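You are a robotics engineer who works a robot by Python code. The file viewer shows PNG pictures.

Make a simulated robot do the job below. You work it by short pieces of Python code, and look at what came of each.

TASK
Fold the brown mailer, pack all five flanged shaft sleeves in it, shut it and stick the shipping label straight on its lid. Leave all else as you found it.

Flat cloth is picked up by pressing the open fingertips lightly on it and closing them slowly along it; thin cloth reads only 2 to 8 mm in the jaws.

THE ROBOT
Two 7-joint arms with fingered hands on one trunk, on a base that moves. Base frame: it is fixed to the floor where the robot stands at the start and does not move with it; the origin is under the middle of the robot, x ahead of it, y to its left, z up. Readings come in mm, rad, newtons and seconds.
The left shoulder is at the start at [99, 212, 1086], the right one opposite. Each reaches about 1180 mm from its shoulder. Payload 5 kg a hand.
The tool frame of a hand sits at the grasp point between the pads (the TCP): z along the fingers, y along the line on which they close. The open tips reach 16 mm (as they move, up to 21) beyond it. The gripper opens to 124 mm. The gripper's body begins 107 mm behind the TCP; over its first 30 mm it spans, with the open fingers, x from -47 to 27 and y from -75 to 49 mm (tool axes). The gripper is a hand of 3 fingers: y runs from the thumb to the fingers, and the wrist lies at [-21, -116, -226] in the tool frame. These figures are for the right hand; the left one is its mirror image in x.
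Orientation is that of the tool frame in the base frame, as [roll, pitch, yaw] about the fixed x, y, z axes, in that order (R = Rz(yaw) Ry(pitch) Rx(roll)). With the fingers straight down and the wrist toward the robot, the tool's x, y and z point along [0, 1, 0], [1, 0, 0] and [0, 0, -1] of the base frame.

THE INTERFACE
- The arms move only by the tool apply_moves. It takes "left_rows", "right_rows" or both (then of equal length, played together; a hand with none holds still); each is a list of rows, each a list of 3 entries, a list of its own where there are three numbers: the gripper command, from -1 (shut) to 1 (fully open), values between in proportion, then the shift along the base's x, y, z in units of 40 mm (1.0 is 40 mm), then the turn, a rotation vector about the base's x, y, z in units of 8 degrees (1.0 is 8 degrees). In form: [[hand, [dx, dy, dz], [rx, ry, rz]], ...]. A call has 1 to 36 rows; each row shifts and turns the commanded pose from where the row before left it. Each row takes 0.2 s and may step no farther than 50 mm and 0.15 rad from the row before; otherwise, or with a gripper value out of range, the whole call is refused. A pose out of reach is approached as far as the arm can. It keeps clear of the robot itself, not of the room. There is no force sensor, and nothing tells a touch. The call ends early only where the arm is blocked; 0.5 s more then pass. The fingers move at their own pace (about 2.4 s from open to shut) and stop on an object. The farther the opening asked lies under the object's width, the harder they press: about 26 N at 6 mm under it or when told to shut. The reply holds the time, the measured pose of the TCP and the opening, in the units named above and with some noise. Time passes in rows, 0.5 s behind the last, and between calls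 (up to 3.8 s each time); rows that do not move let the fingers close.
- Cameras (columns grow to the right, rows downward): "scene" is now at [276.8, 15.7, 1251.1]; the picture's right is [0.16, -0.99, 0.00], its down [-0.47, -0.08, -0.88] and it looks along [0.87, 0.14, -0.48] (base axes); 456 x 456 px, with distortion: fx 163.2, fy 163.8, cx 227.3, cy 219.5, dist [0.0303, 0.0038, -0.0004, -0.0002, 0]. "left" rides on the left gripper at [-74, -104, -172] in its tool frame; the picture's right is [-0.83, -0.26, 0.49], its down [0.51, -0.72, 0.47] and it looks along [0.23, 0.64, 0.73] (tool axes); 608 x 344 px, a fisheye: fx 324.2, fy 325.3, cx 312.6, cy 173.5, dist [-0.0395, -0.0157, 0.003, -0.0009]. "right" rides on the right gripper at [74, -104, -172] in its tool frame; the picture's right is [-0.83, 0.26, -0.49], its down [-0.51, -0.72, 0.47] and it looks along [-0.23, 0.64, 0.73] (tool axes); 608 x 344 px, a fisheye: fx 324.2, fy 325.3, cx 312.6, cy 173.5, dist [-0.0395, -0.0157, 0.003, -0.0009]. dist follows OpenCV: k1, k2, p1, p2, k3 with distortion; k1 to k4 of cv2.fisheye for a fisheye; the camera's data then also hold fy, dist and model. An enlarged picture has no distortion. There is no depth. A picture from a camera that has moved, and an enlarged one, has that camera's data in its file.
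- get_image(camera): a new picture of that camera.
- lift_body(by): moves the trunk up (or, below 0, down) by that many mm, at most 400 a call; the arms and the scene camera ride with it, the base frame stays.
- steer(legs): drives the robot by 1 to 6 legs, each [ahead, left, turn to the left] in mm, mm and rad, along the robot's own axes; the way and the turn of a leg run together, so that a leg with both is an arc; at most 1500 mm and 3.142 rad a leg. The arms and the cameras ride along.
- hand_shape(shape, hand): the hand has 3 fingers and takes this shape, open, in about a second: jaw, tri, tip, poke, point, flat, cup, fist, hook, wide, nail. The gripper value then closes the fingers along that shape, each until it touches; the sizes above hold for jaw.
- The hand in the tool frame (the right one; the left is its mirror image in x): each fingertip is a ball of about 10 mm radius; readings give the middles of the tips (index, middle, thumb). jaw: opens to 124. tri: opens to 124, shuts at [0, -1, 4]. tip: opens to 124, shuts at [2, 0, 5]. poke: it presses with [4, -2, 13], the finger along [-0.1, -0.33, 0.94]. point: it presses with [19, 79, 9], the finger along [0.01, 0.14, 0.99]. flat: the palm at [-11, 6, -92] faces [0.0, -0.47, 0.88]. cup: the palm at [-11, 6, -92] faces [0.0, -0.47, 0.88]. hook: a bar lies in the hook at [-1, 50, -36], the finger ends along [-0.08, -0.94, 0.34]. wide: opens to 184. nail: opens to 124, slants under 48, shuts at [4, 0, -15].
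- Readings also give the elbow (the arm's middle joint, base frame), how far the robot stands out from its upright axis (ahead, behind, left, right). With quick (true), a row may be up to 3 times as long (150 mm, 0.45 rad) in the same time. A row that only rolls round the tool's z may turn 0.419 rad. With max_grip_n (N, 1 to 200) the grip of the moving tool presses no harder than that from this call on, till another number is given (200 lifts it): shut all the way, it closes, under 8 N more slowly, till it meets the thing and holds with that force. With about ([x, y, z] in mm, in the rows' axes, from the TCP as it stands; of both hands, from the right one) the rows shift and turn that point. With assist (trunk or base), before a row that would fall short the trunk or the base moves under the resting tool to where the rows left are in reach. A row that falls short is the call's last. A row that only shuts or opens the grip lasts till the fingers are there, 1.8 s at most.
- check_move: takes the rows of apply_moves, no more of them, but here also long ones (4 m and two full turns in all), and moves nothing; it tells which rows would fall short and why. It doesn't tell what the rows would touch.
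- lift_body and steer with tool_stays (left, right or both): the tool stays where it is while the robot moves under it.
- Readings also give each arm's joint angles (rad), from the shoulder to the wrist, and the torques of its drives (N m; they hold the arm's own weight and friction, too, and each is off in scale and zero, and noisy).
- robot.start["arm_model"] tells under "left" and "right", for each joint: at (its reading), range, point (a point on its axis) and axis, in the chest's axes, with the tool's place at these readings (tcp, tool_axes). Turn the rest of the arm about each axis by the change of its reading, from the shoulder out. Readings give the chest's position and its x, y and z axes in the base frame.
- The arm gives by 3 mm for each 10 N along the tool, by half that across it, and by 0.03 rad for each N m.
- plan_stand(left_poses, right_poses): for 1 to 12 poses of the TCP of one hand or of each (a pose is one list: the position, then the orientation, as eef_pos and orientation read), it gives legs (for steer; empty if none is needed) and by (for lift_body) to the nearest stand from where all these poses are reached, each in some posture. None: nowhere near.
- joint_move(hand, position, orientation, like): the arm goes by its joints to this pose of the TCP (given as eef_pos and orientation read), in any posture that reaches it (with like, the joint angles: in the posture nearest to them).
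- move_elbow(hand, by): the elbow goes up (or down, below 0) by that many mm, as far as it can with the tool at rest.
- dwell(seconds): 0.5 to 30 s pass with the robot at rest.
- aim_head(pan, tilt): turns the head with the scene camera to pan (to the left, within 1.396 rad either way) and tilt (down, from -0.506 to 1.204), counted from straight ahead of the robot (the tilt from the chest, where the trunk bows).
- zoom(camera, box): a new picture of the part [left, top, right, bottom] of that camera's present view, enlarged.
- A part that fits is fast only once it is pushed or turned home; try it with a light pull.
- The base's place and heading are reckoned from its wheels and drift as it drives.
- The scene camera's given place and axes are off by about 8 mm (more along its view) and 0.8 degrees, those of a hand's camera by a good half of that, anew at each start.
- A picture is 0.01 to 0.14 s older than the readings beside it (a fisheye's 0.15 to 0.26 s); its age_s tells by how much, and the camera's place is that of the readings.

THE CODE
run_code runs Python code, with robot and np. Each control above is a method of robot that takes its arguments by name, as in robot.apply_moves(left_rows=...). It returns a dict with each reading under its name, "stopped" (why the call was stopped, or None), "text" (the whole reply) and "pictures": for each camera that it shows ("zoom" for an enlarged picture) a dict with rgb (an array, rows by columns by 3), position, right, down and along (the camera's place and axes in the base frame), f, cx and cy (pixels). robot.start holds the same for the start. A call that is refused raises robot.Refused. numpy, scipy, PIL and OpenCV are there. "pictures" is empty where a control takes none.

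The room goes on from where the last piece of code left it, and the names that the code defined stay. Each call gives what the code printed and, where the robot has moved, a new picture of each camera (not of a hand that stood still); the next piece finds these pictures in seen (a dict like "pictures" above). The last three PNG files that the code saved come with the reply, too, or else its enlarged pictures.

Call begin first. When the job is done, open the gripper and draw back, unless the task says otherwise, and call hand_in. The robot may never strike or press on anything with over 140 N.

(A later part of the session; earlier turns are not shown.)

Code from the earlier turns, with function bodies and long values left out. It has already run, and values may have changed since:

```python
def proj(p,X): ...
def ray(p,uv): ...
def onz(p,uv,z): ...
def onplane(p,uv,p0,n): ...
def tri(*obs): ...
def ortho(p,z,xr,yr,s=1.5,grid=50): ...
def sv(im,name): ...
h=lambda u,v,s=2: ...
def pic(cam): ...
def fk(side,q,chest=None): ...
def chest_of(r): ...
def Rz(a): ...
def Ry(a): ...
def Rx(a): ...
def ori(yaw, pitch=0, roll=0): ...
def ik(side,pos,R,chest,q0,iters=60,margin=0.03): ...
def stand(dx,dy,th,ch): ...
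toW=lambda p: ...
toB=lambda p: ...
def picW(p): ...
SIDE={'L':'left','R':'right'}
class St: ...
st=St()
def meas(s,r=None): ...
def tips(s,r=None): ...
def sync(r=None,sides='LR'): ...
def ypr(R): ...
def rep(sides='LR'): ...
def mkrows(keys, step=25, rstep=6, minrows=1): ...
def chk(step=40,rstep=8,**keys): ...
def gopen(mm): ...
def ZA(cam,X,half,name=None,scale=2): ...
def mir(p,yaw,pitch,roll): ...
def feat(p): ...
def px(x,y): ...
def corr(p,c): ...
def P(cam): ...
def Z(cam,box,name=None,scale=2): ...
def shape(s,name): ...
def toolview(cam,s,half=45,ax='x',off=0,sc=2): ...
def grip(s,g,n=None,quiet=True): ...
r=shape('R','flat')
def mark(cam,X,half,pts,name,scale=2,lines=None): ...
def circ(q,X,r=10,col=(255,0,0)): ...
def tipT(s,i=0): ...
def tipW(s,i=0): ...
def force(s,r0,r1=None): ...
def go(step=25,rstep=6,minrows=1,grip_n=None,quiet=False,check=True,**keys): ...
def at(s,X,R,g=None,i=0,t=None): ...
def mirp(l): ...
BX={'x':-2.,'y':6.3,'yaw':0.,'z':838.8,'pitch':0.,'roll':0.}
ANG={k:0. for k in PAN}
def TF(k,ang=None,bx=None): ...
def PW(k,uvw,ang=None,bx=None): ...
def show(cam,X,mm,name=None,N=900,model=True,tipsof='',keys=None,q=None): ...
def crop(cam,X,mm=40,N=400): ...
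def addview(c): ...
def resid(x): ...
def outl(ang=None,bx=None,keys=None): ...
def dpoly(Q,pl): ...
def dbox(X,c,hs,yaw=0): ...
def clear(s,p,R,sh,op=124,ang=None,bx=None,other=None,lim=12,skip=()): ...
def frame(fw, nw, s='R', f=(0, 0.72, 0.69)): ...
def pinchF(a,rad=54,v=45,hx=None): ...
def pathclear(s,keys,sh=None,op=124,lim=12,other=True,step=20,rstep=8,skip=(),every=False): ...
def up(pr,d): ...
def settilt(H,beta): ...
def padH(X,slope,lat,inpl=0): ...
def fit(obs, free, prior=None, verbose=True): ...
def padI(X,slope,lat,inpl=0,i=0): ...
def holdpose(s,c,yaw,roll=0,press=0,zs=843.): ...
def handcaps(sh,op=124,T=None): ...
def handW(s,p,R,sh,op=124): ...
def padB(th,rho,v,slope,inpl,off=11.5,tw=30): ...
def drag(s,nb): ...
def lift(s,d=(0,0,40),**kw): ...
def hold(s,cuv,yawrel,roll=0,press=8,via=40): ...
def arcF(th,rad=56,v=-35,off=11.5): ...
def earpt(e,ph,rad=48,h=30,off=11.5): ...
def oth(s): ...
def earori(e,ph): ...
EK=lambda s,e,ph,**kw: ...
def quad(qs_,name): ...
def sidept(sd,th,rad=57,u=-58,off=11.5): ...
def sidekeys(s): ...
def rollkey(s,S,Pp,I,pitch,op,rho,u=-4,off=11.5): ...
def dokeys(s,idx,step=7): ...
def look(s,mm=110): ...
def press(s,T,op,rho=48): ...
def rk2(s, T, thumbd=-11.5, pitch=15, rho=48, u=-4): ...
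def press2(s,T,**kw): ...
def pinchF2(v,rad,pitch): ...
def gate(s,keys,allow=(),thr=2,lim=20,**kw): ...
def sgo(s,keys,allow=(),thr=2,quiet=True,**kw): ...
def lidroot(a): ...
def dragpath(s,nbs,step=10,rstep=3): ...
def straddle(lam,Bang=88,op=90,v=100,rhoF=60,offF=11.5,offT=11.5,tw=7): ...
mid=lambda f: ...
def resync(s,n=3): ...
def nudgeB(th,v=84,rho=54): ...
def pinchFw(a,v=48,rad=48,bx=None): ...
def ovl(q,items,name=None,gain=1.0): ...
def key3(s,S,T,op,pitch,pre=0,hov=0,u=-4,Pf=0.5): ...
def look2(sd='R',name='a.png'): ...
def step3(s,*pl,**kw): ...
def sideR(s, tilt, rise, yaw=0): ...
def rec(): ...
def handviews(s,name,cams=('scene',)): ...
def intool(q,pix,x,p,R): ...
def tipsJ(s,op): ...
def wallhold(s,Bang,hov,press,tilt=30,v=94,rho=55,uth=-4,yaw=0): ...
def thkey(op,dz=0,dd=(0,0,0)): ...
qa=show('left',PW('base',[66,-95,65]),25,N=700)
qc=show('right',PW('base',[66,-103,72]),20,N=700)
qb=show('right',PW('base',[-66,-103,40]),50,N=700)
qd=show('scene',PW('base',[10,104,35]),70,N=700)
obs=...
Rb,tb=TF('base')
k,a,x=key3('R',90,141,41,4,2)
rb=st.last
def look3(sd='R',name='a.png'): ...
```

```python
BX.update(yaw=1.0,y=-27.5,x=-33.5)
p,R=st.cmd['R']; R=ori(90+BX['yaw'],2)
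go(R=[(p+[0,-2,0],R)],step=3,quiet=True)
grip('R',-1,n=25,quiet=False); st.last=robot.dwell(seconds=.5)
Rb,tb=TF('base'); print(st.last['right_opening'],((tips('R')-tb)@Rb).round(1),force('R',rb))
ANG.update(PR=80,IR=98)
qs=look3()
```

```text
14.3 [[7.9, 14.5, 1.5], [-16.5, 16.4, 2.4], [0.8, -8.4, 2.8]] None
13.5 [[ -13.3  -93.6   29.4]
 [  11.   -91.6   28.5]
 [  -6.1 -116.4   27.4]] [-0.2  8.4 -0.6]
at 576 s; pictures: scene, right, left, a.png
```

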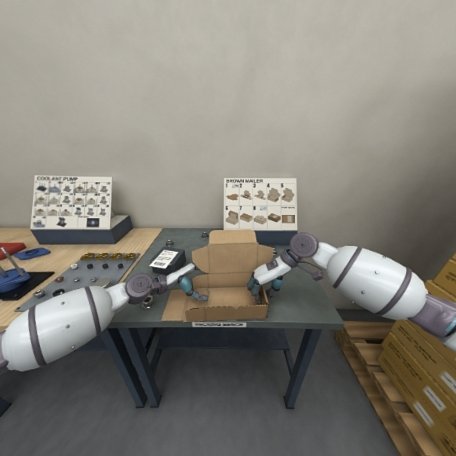

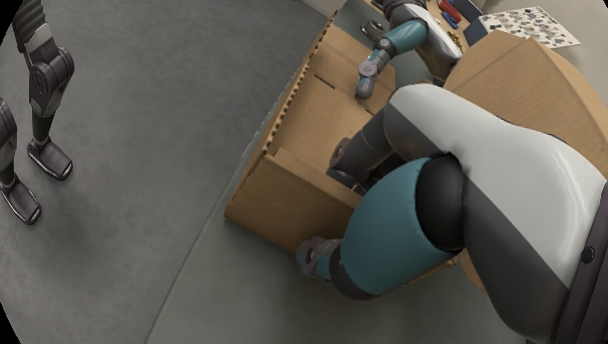

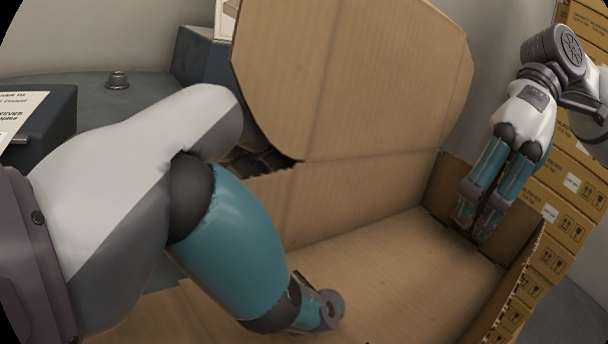

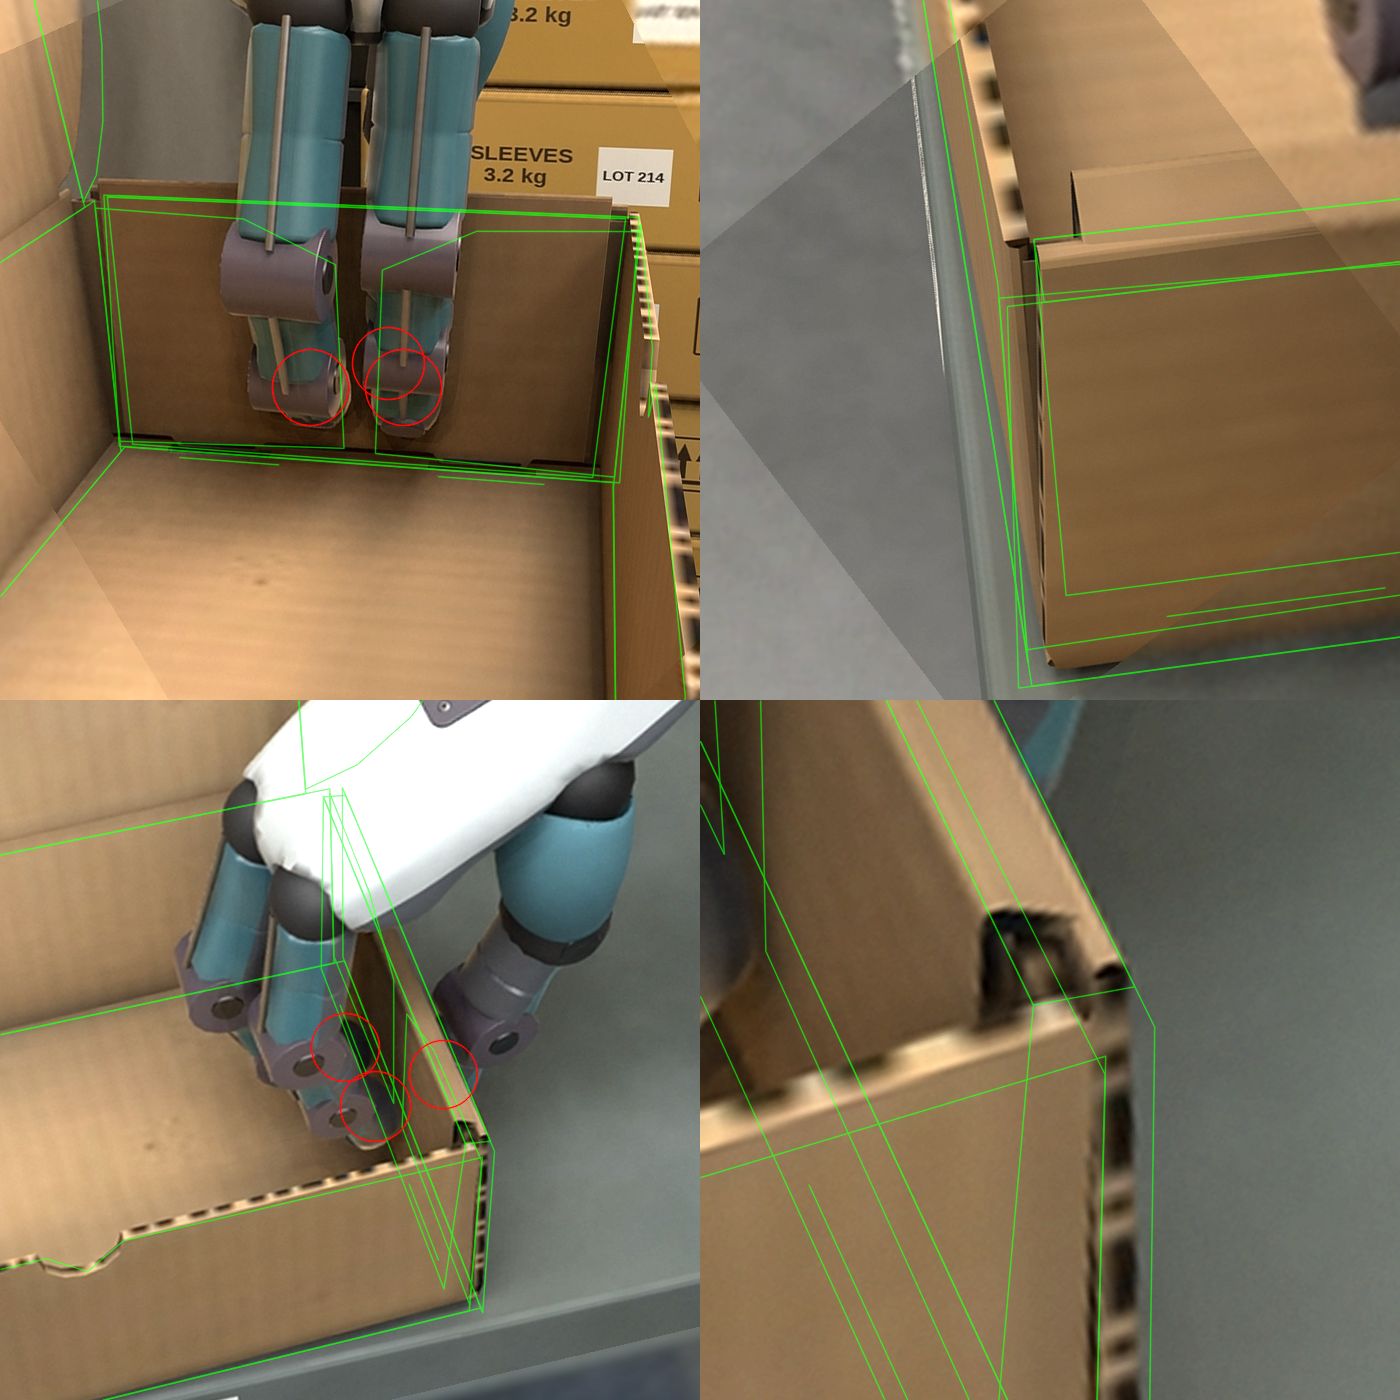

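```python
qs=[show('left',PW('base',[36,-101,5]),30,N=700,model=False),show('left',PW('base',[-36,-101,5]),30,N=700,model=False)]
for q in qs: q['ov']=np.clip(q['ov']*1.8,0,255).astype('uint8')
quad(qs,'a.png')
```

```text
at 576 s; pictures: a.png
```

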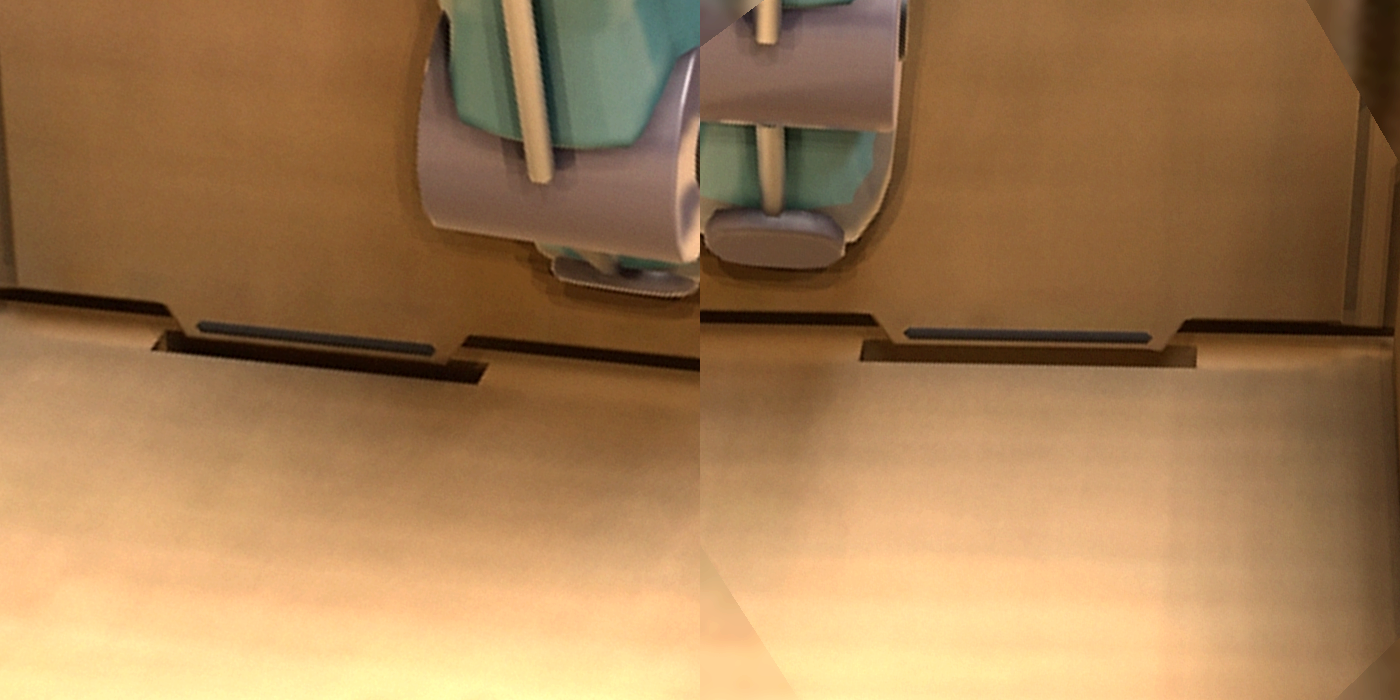

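```python
def tabview(cam='left',sg=-1,name='a.png'):
    qs=[show(cam,PW('base',[36,sg*101,5]),30,N=700,model=False),show(cam,PW('base',[-36,sg*101,5]),30,N=700,model=False),show('scene',PW('base',[-66,sg*103,68]),22,N=700,model=False),show(cam,PW('base',[0,sg*101,40]),90,N=700)]
    for q in qs: q['ov']=np.clip(q['ov']*1.6,0,255).astype('uint8')
    quad(qs,name); return qs
rb=st.last; p,R=st.cmd['R']
for dz,pi in ((-4,0),(-8,-3),(-12,-6)):
    go(R=[(p+[0,0,dz],ori(90+BX['yaw'],pi))],step=3,rstep=2,quiet=True); f=force('R',rb); print(dz,f.round(1),(meas('R')[0]-st.cmd['R'][0]).round(1),((tips('R')-tb)@Rb).round(1).tolist())
    if np.linalg.norm(f)>35: break
qs=tabview()
```

```text
-4 [ 0.2  1.4 -0.4] [-0.9 -3.6 -1.7] [[-14.9, -93.1, 25.4], [9.4, -91.0, 23.7], [-7.8, -116.0, 24.3]]
-8 [ 1.3  1.5 -9.3] [-0.8 -3.1  1.8] [[-14.8, -92.7, 24.3], [9.5, -90.7, 22.3], [-7.7, -116.3, 25.5]]
-12 [  0.2  -0.2 -17.1] [ 0.5 -3.7  5.6] [[-13.3, -94.3, 21.4], [10.4, -92.4, 23.3], [-6.3, -117.0, 25.8]]
at 578 s; pictures: scene, right, a.png
```

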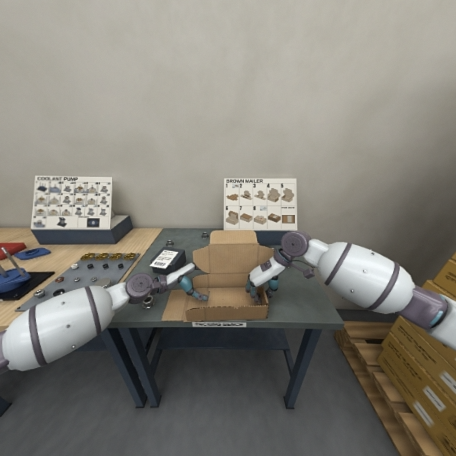

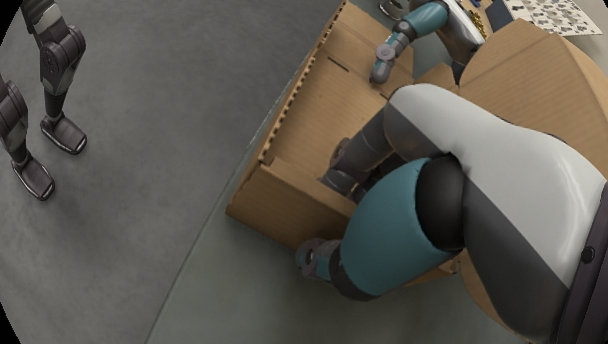

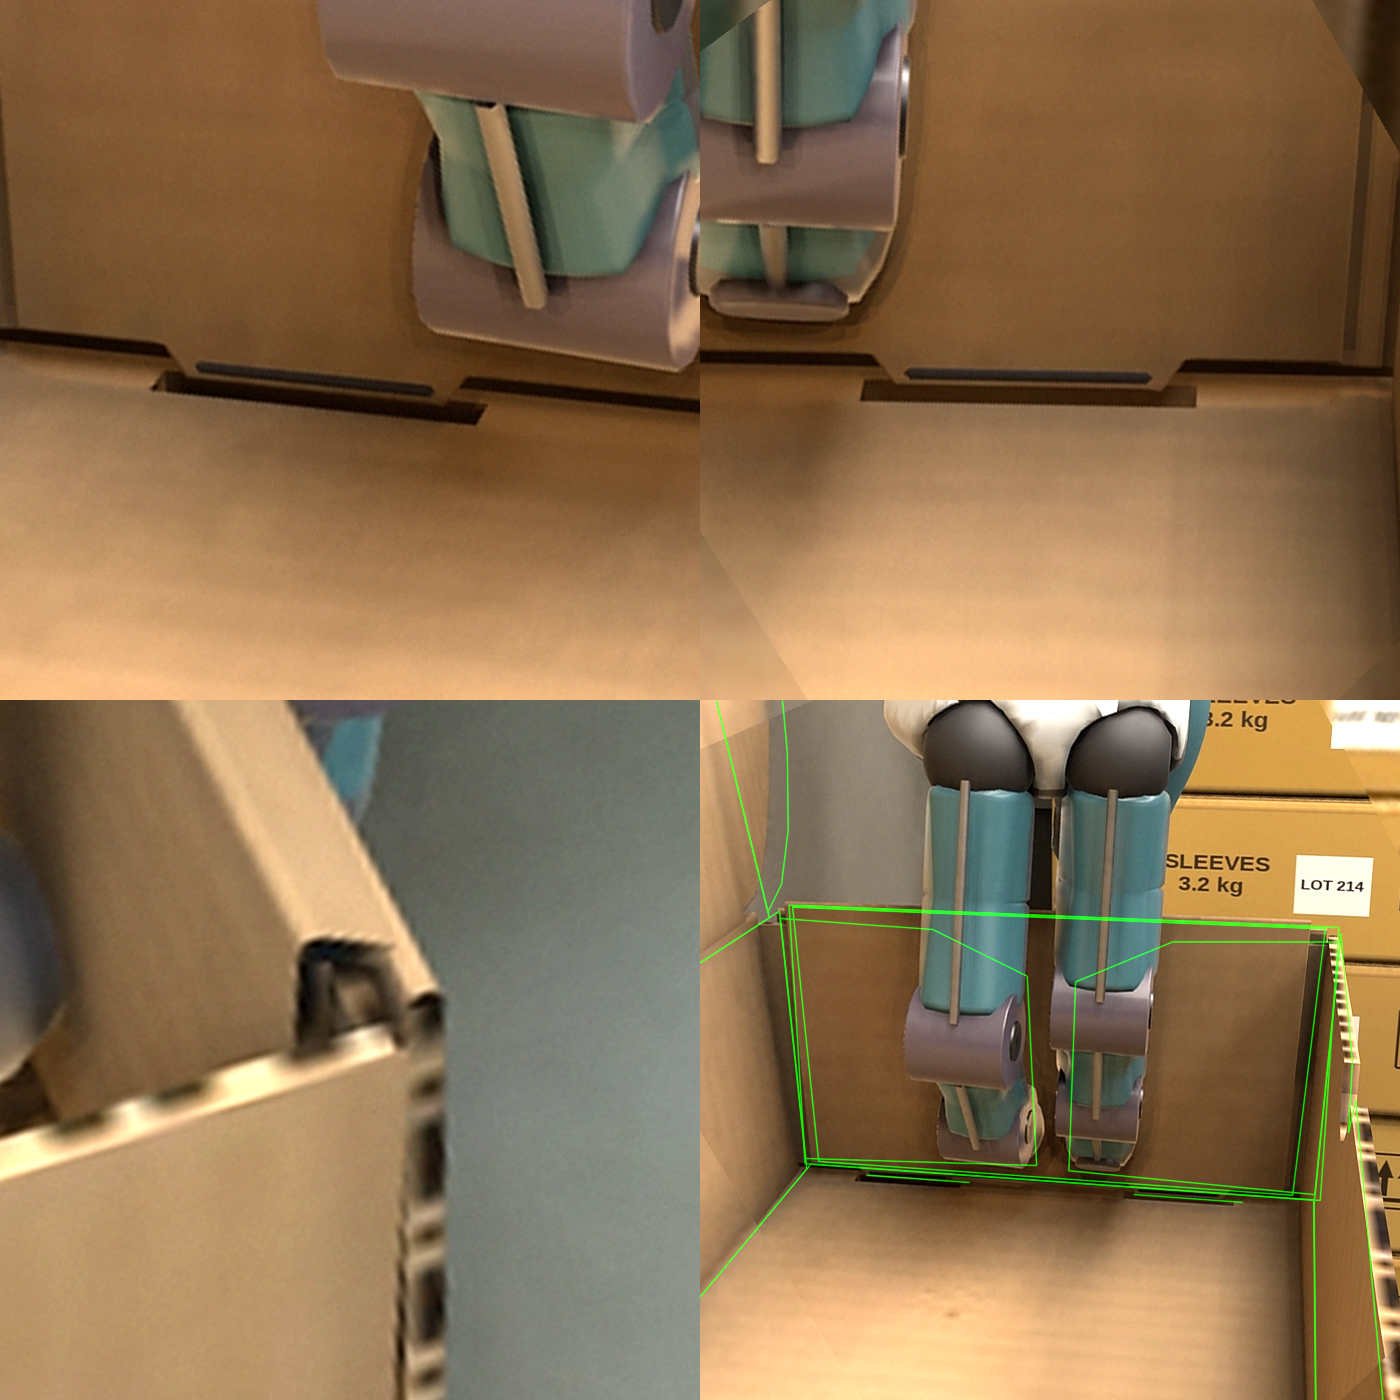

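```python
go(R=[(p+[0,0,-3.5],ori(90+BX['yaw'],0))],step=3,rstep=2,quiet=True)
go(R=[(p+[0,3,-3.5],None,gopen(26))],step=1,quiet=True); st.last=robot.dwell(seconds=1)
print(st.last['right_opening'],((tips('R')-tb)@Rb).round(1).tolist())
qs=tabview()
```

```text
26.4 [[-14.8, -79.3, 23.8], [7.8, -78.1, 24.3], [-6.4, -128.4, 24.5]]
at 581 s; pictures: scene, right, a.png
```

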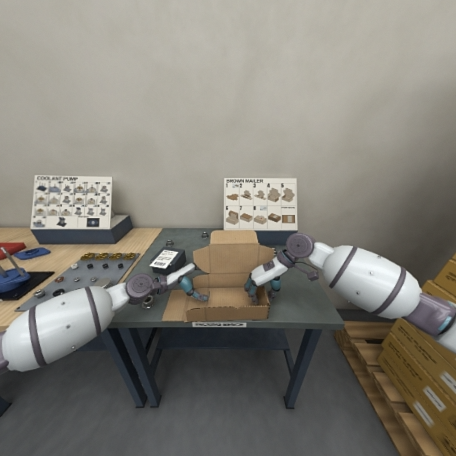

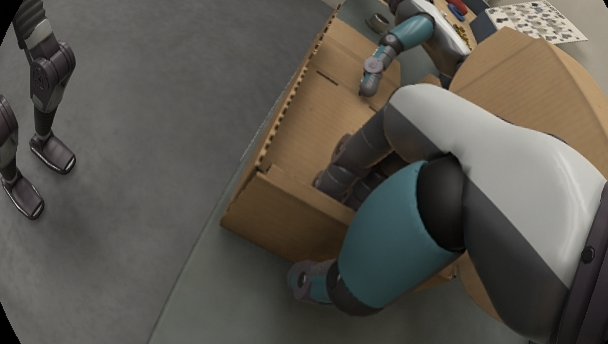

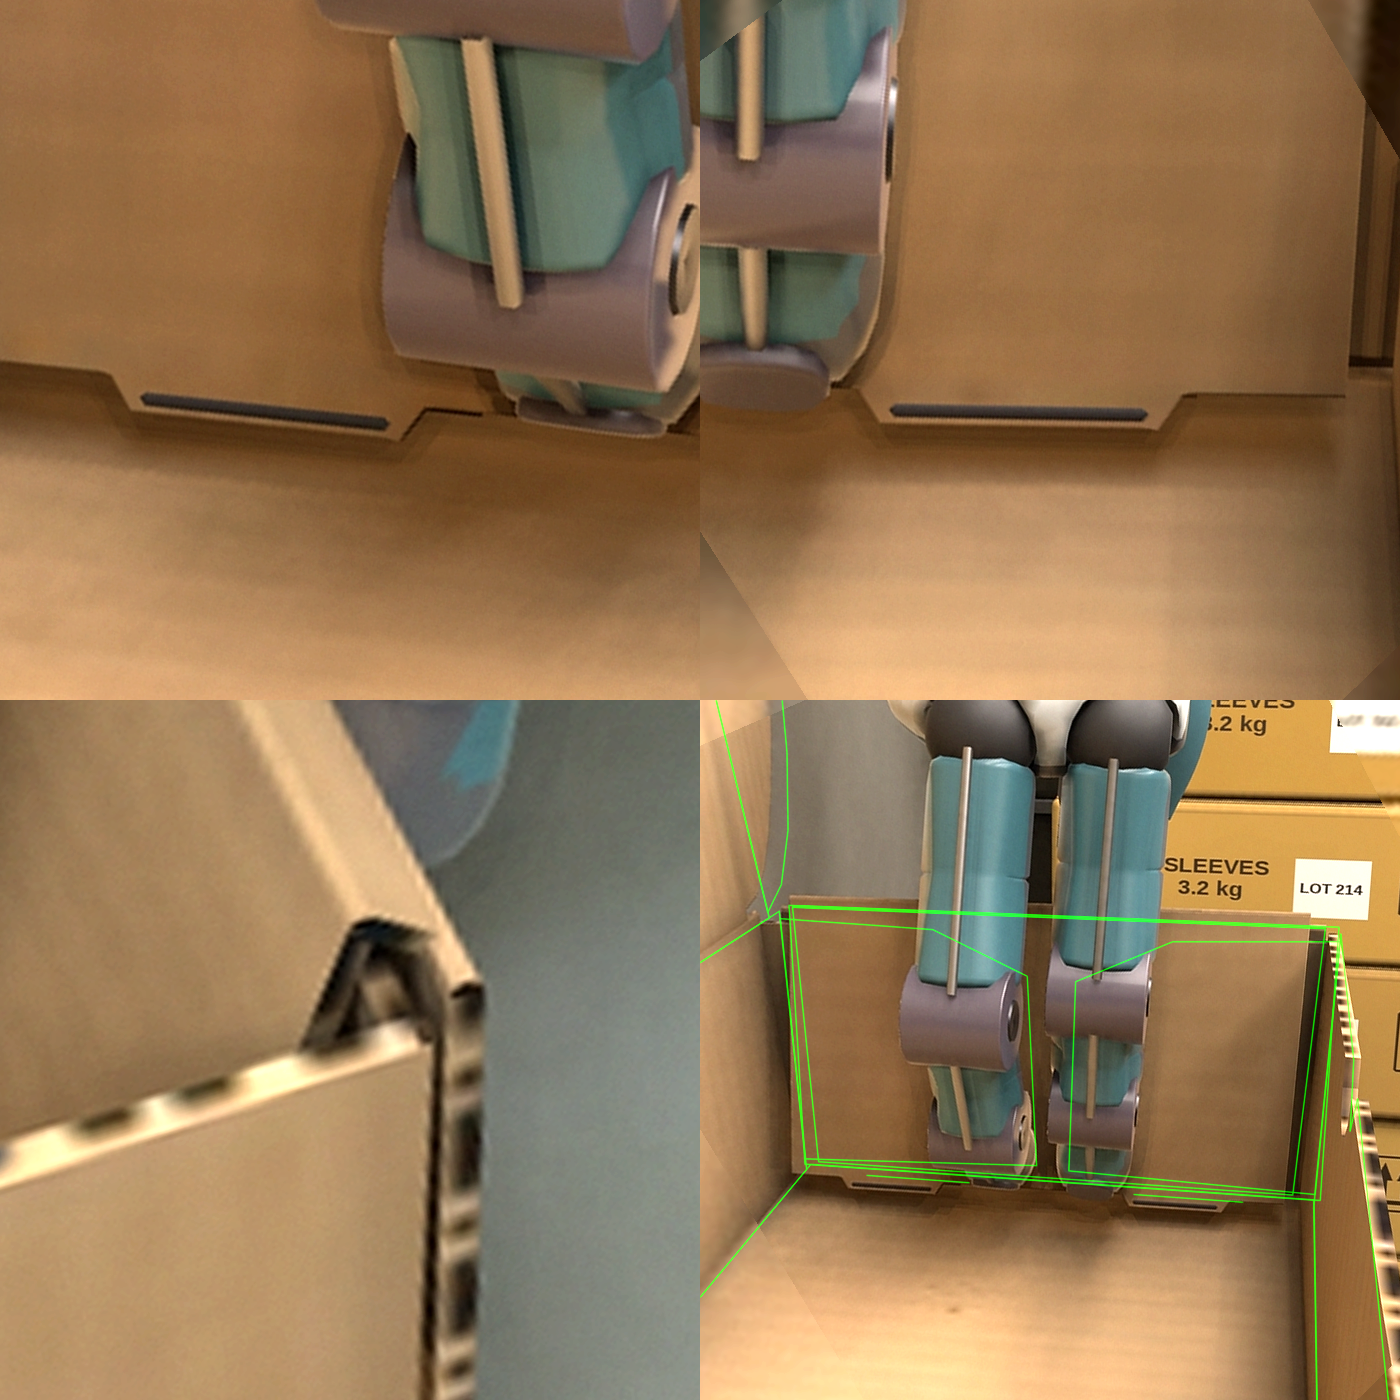

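```python
p,R=st.cmd['R']; Rb,tb=TF('base'); pb=(p-tb)@Rb; print(pb)
kR=(tb+Rb@[16,-104.7,36],ori(90+BX['yaw'],0))
print(clear('R',*kR,'jaw',26,lim=25))
go(R=[kR],step=5,quiet=True); grip('R',-1,n=9,quiet=False); st.last=robot.dwell(seconds=.5); print(st.last['right_opening'],((tips('R')-tb)@Rb).round(1).tolist())
ANG.update(PR=70,IR=110)
def pokekey(s,X,yaw,pitch=19,roll=0):
    R=ori(yaw,pitch,roll); t=np.array([-3. if s=='L' else 3.,1.3,3.6]); return (np.array(X)-R@t,R)
Xs=PW('base',[-45,-100.5,86])
for yw in (0,-20,-40,-60,-90):
    k=pokekey('L',Xs,yw); print(yw,clear('L',*k,'poke',other=oth('R'),lim=40))
qs=tabview()
```

```text
[  -6.  -101.    29.2]
IR/ix2:7 SR/th2:10 eBR/ix2:12 eFR/ix2:16 base/ix2:20 PR/th1:20 table/th2:23
15.9 [[9.4, 16.7, 4.0], [-15.2, 19.5, 3.3], [-0.5, -10.7, 2.5]] None
15.4 [[6.2, -89.9, 29.6], [31.4, -88.6, 29.5], [16.0, -117.3, 31.3]]
0 other:palm/mi0:-4 IR/ix2:-1 PR/ix2:-1 SR/ix2:3 eFR/ix2:6 F/th1:24
-20 other:palm/mi0:-8 IR/ix2:-1 PR/ix2:-1 SR/ix2:2 eFR/ix2:5 F/th1:24
-40 other:palm/mi0:-7 PR/ix2:-1 IR/ix2:-1 SR/ix2:1 eFR/ix2:5 F/th1:23
-60 other:palm/mi0:-4 PR/ix2:0 IR/ix2:0 SR/ix2:1 eFR/ix2:5 F/ix2:22
-90 PR/ix2:0 IR/ix2:1 SR/ix2:1 other:th0/mi0:2 eFR/ix2:5 F/ix2:18
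at 585 s; pictures: scene, right, a.png
```

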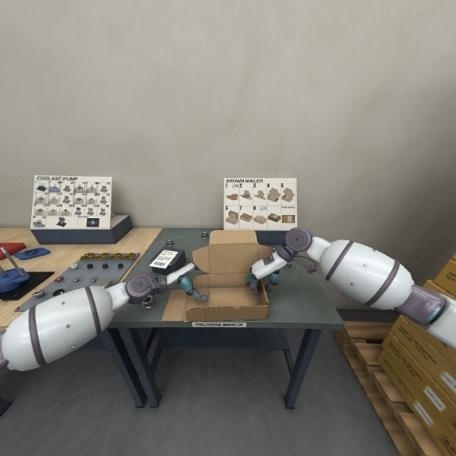

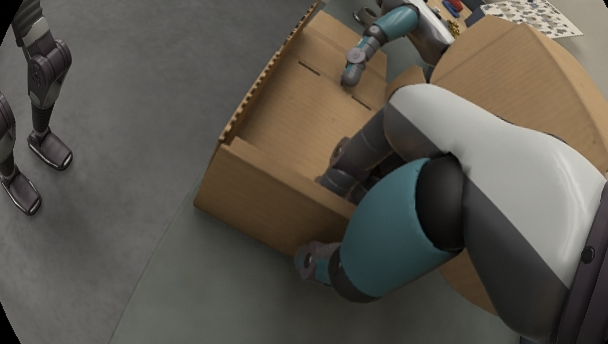

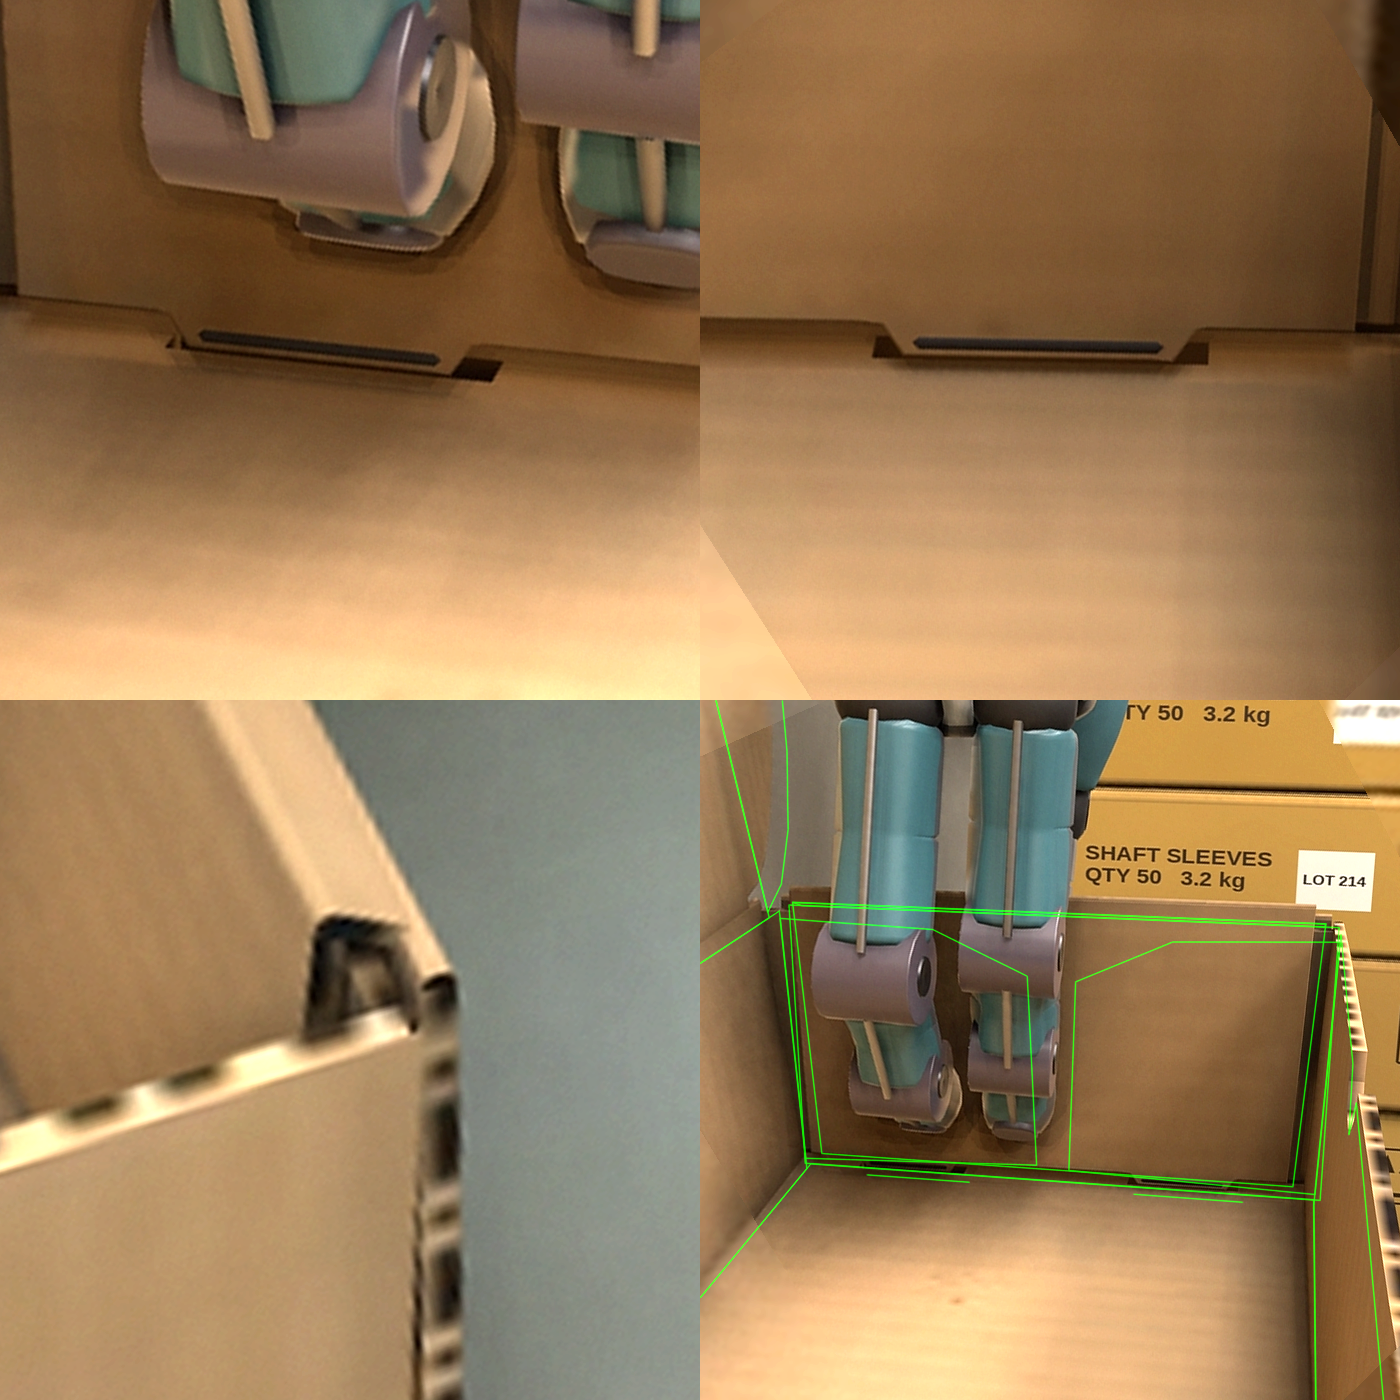

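```python
lift('R',(0,0,-3.5),step=2)
p,R=st.cmd['L']
K=[(p+[0,0,10],R),(p+[0,0,10]-R[:,2]*100,R),(np.array([-70,150,1010.]),sideR('L',55,5))]
ANG['B']=87
gate('L',K,allow=('SL','table','base','eBL'),thr=1)
Xs=PW('base',[-53,-100.5,86]); res_=[]
oR=oth('R'); X2,R2,N2=handW(*oR)
for yw in range(-90,31,15):
  for pi in range(5,40,5):
    for ro in range(-15,16,5):
        k=pokekey('L',Xs,yw,pi,ro); fa=k[1]@[0.1,-.33,.94]; tl=np.rad2deg(np.arccos(-fa[2]/np.linalg.norm(fa)))
        if tl<14:
            X1,R1,N1=handW('L',*k,'poke'); d=(np.linalg.norm(X1[:,None]-X2[None],axis=2)-R1[:,None]-R2[None]).min(); res_.append((round(d,1),yw,pi,ro,round(tl,1),fa.round(2).tolist()))
for r_ in sorted(res_)[::-1][:14]: print(r_)
```

```text
L 24 close: DL/ix2:-3@12 SL/th2:4@0 base/th2:4@0 B/ix2:5@0 eBL/ix2:7@3 table/th2:7@0 lid/ix2:9@3
Traceback (most recent call last):
  File "code129", line 5, in <module>
    gate('L',K,allow=('SL','table','base','eBL'),thr=1)
    ~~~~^^^^^^^^^^^^^^^^^^^^^^^^^^^^^^^^^^^^^^^^^^^^^^^
  File "code80", line 13, in gate
    if bad: raise RuntimeError('path touches '+str(bad))
            ^^^^^^^^^^^^^^^^^^^^^^^^^^^^^^^^^^^^^^^^^^^^
RuntimeError: path touches ['DL']
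at 586 s; pictures: scene
```

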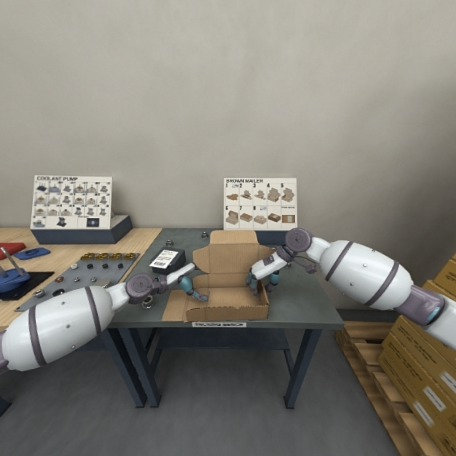

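```python
p,R=st.cmd['L']
K=[(p+[2,0,11],R),(p+[2,70,25],R),(p+[-5,115,55],R),(np.array([-70,170,1010.]),sideR('L',55,5))]
sgo('L',K,allow=('SL','table','base'),thr=2,step=15)
shape('L','poke'); print(st.last['left_fingertips'])
Xs=PW('base',[-53,-100.5,86]); res_=[]
oR=oth('R'); X2,R2,N2=handW(*oR)
for yw in range(-90,31,15):
  for pi in range(5,40,5):
    for ro in range(-15,16,5):
        k=pokekey('L',Xs,yw,pi,ro); fa=k[1]@[0.1,-.33,.94]; tl=np.rad2deg(np.arccos(-fa[2]/np.linalg.norm(fa)))
        if tl<14:
            X1,R1,N1=handW('L',*k,'poke'); d=(np.linalg.norm(X1[:,None]-X2[None],axis=2)-R1[:,None]-R2[None]).min(); res_.append((round(d,1),yw,pi,ro,round(tl,1),fa.round(2).tolist()))
for r_ in sorted(res_)[::-1][:14]: print(r_)
v1=handviews('L','',('scene','left','right')); sv(np.hstack([q['rgb'] for q in v1]),'a.png'); pL,RL=meas('L')
```

```text
L 29 close: SL/th2:-1@0 base/th2:-1@0 table/th2:2@0 DL/palm:4@1 B/ix2:7@0 eBL/ix2:7@10 lid/ix1:13@1 label/palm:15@10 PL/th2:19@8 IL/th2:20@9
[[-3.5, 13.6, 6.7], [13.0, -2.8, -54.1], [-51.4, 44.8, -36.5]]
(np.float64(25.6), 15, 30, -15, np.float64(14.0), [0.22, -0.1, -0.97])
(np.float64(24.2), 30, 30, -15, np.float64(14.0), [0.24, -0.04, -0.97])
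(np.float64(24.0), 15, 30, -10, np.float64(11.4), [0.2, -0.02, -0.98])
(np.float64(22.8), 15, 30, -5, np.float64(10.6), [0.17, 0.06, -0.98])
(np.float64(21.9), 30, 25, -15, np.float64(10.8), [0.17, -0.09, -0.98])
(np.float64(21.9), 15, 30, 0, np.float64(12.1), [0.15, 0.14, -0.98])
(np.float64(21.1), 15, 25, -15, np.float64(10.8), [0.14, -0.13, -0.98])
(np.float64(20.9), 30, 30, -10, np.float64(11.4), [0.2, 0.03, -0.98])
(np.float64(19.7), 30, 20, -15, np.float64(9.3), [0.09, -0.13, -0.99])
(np.float64(19.3), 15, 25, -10, np.float64(7.0), [0.11, -0.05, -0.99])
(np.float64(18.3), 30, 25, -10, np.float64(7.0), [0.12, -0.01, -0.99])
(np.float64(17.9), 30, 30, -5, np.float64(10.6), [0.15, 0.1, -0.98])
(np.float64(17.9), 15, 25, -5, np.float64(5.7), [0.09, 0.04, -1.0])
(np.float64(17.8), 30, 15, -15, np.float64(10.2), [0.01, -0.18, -0.99])
at 592 s; pictures: scene, left
```

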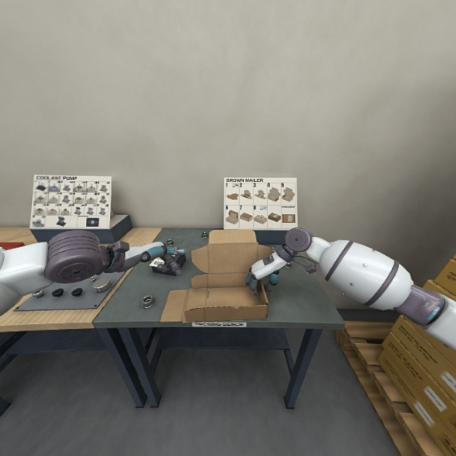

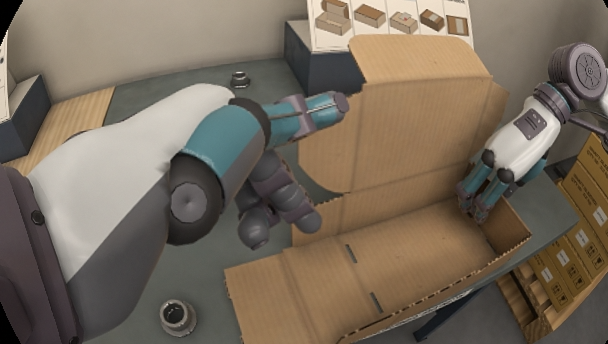

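```python
st.last=robot.dwell(seconds=1.5); print(st.last['left_fingertips'],st.last['left_opening'])
v1=handviews('L','',('scene','left')); sv(np.hstack([q['rgb'] for q in v1]),'a.png'); pL,RL=meas('L')
```

```text
[[-2.0, 15.0, 7.1], [12.1, -3.3, -56.9], [-51.1, 44.5, -36.1]] 0.0
at 593 s; pictures: scene, a.png
```

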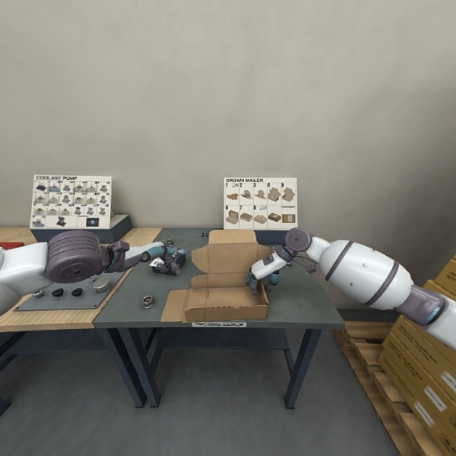

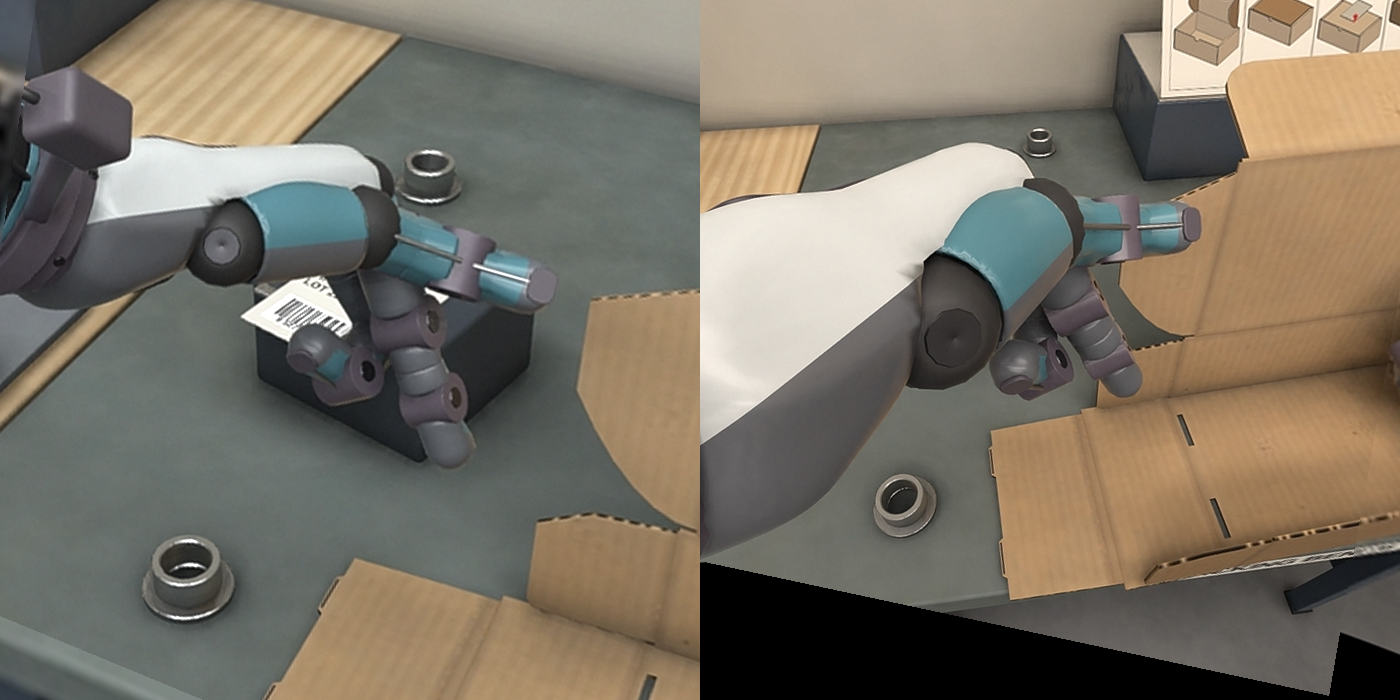

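```python
grip('L',-1,n=200,quiet=False); st.last=robot.dwell(seconds=1); print(st.last['left_fingertips'],st.last['left_opening'],st.last['right_opening'])
v1=handviews('L','',('scene','left')); sv(np.hstack([q['rgb'] for q in v1]),'a.png'); pL,RL=meas('L')
```

```text
0.0 [[-0.9, 13.3, 6.7], [12.1, -3.3, -56.9], [-51.0, 45.0, -36.8]] None
[[-0.9, 13.3, 6.7], [12.1, -3.3, -56.9], [-51.0, 45.4, -36.2]] 0.0 15.0
at 595 s; pictures: scene, a.png
```

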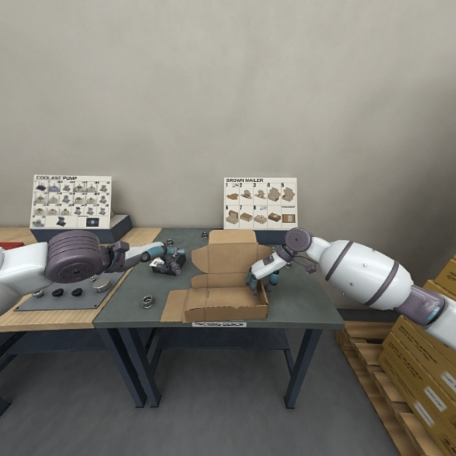

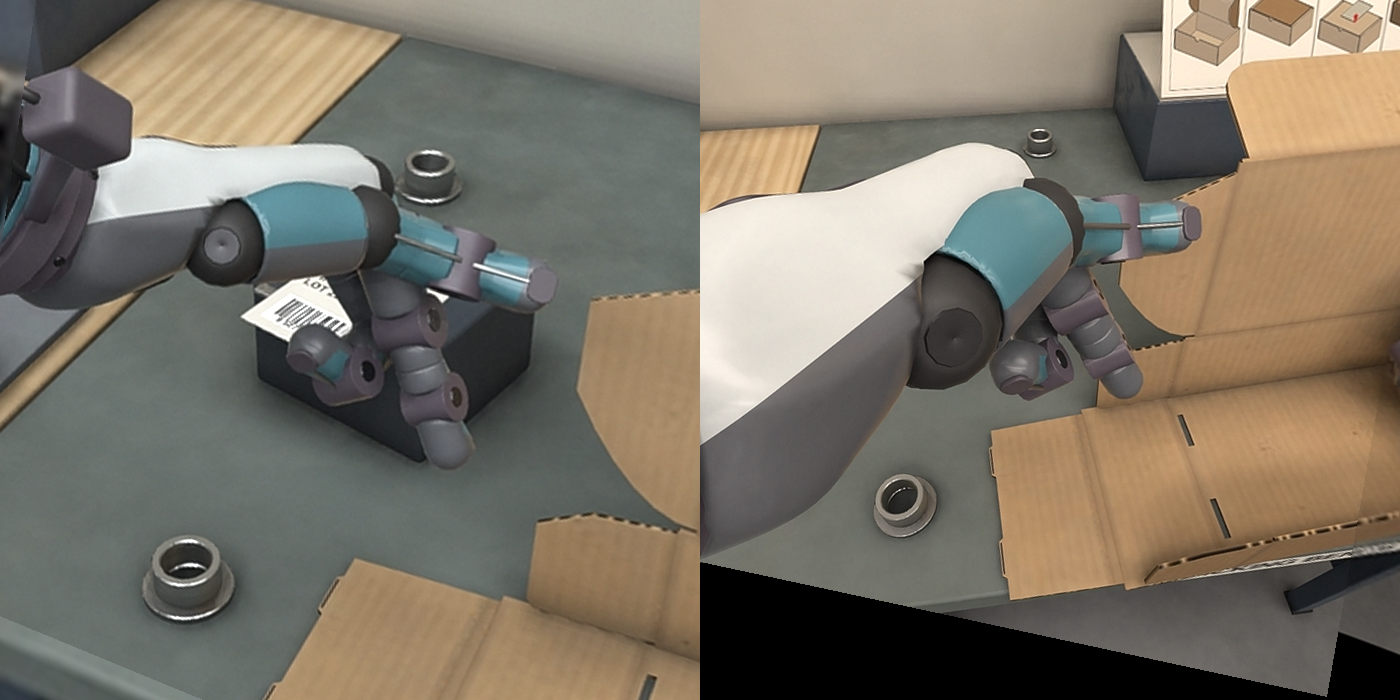

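```python
shape('L','jaw'); st.last=robot.dwell(seconds=.5); print(st.last['left_fingertips'])
sgo('L',[(np.array([-110,90,1030.]),ori(0,28,-8))])
r=shape('L','poke'); print(r['text'][-600:]); st.last=robot.dwell(seconds=1); print(st.last['left_fingertips'])
v1=handviews('L','',('scene','left','right')); sv(np.hstack([q['rgb'] for q in v1]),'a.png'); pL,RL=meas('L')
```

```text
[[-8.7, 69.9, 4.1], [15.6, 70.6, 5.3], [-57.4, 47.2, -45.1]]
L 10 close: 
CHECK 0 7 left hand would fall short: row 7 (row 7: joint 4 at its end (1 is at the shoulder); short by 12.0 mm and 0.087 rad; the last pose is in reach with the trunk moved by 50.0 mm; with assist the robot looks for a place from which the rows are in reach)
left fingertips at the last pose, as now bent (base frame): [[735.0, 60.0, 1062.0], [731.0, 84.0, 1058.0], [705.0, 9.0, 1100.0]]
Traceback (most recent call last):
  File "code133", line 2, in <module>
    sgo('L',[(np.array([-110,90,1030.]),ori(0,28,-8))])
    ~~~^^^^^^^^^^^^^^^^^^^^^^^^^^^^^^^^^^^^^^^^^^^^^^^^
  File "code80", line 15, in sgo
    gate(s,keys,allow,thr); return go(**{s:keys},quiet=quiet,**kw)
                                   ~~^^^^^^^^^^^^^^^^^^^^^^^^^^^^^
  File "code22", line 9, in go
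    print('CHECK',a,N,c['text']); raise RuntimeError('unreachable')
                                  ^^^^^^^^^^^^^^^^^^^^^^^^^^^^^^^^^
RuntimeError: unreachable
at 597 s; pictures: scene, left
```

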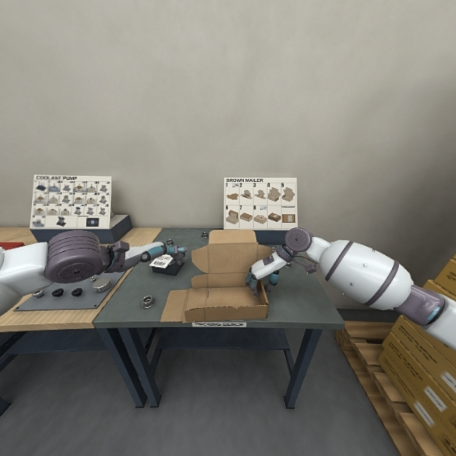

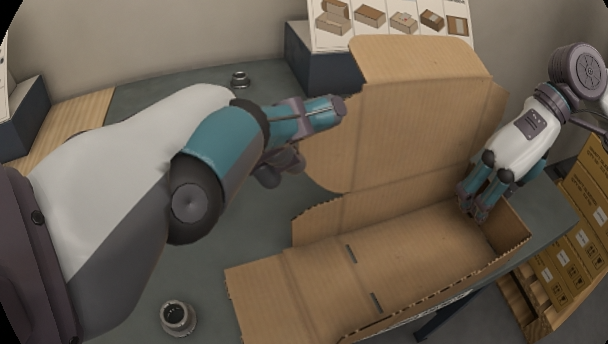

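```python
for i in range(3):
    st.last=robot.dwell(seconds=1); print(st.last['left_fingertips'],st.last['left_opening'],st.last['left_shape'])
print(st.last['text'])
```

```text
[[-8.7, 69.9, 4.1], [15.6, 70.6, 5.3], [-54.9, 47.1, -42.0]] 52.7 jaw
[[-8.7, 69.9, 4.1], [15.6, 70.6, 5.3], [-56.2, 47.6, -43.1]] 52.7 jaw
[[-8.7, 69.9, 4.1], [15.6, 70.6, 5.3], [-56.2, 47.6, -43.1]] 53.1 jaw
time_s: 602.5
left_eef_pos: [693.3, 137.5, 1010.6]
left_orientation: [3.105, 0.607, 1.747]
left_opening: 53.1
left_shape: jaw
left_fingertips: [[-8.7, 69.9, 4.1], [15.6, 70.6, 5.3], [-56.2, 47.6, -43.1]]
left_joint angles: [1.747, 1.243, -1.33, 2.211, 1.147, -0.749, 1.244]
left_joint torques: [29.01, 7.43, 15.78, 3.33, -0.52, 1.8, 0.16]
left_elbow: [187.1, 516.6, 1175.7]
right_eef_pos: [816.5, -142.3, 871.7]
right_orientation: [-3.136, 0.002, -2.882]
right_opening: 14.4
right_shape: jaw
right_fingertips: [[7.8, 17.0, 3.9], [-15.5, 17.7, 2.7], [-0.8, -9.4, 2.7]]
right_joint angles: [1.485, 0.796, -1.031, 1.686, 1.667, -1.279, -0.864]
right_joint torques: [37.72, 10.33, 16.93, 5.97, 0.48, 0.96, -0.03]
right_elbow: [600.3, -600.1, 1047.8]
trunk travel left (down, up): [-425.0, 138.0]
robot x, y, heading: [95.4, -178.2, 0.249]
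stands out: [788.0, 263.0, 737.0, 627.0]
chest position: [154.3, -163.6, 1236.9]
chest axes: [[0.8555, 0.217, -0.4701], [-0.2459, 0.9693, 0.0], [0.4557, 0.1156, 0.8826]]
head pan, tilt: [-0.002, 0.452]
at 603 s; pictures: scene
```

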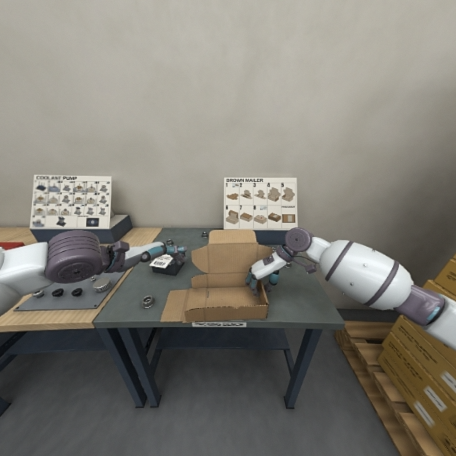

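```python
print(clear('L',*meas('L'),'flat',lim=60))
shape('L','flat'); st.last=robot.dwell(seconds=1); print(st.last['left_fingertips'])
shape('L','jaw'); print(st.last['left_fingertips']); st.last=robot.dwell(seconds=1); print(st.last['left_fingertips'])
```

```text
DL/ix2:31
[[-16.0, 113.8, -24.1], [15.9, 130.0, -22.4], [-50.8, 69.4, -58.2]]
[[-9.1, 70.8, 3.9], [15.5, 75.6, 4.5], [-8.0, -65.3, 4.7]]
[[-8.0, 70.7, 4.5], [15.1, 72.4, 5.2], [-1.3, -72.6, 2.1]]
at 609 s; pictures: scene, left
```

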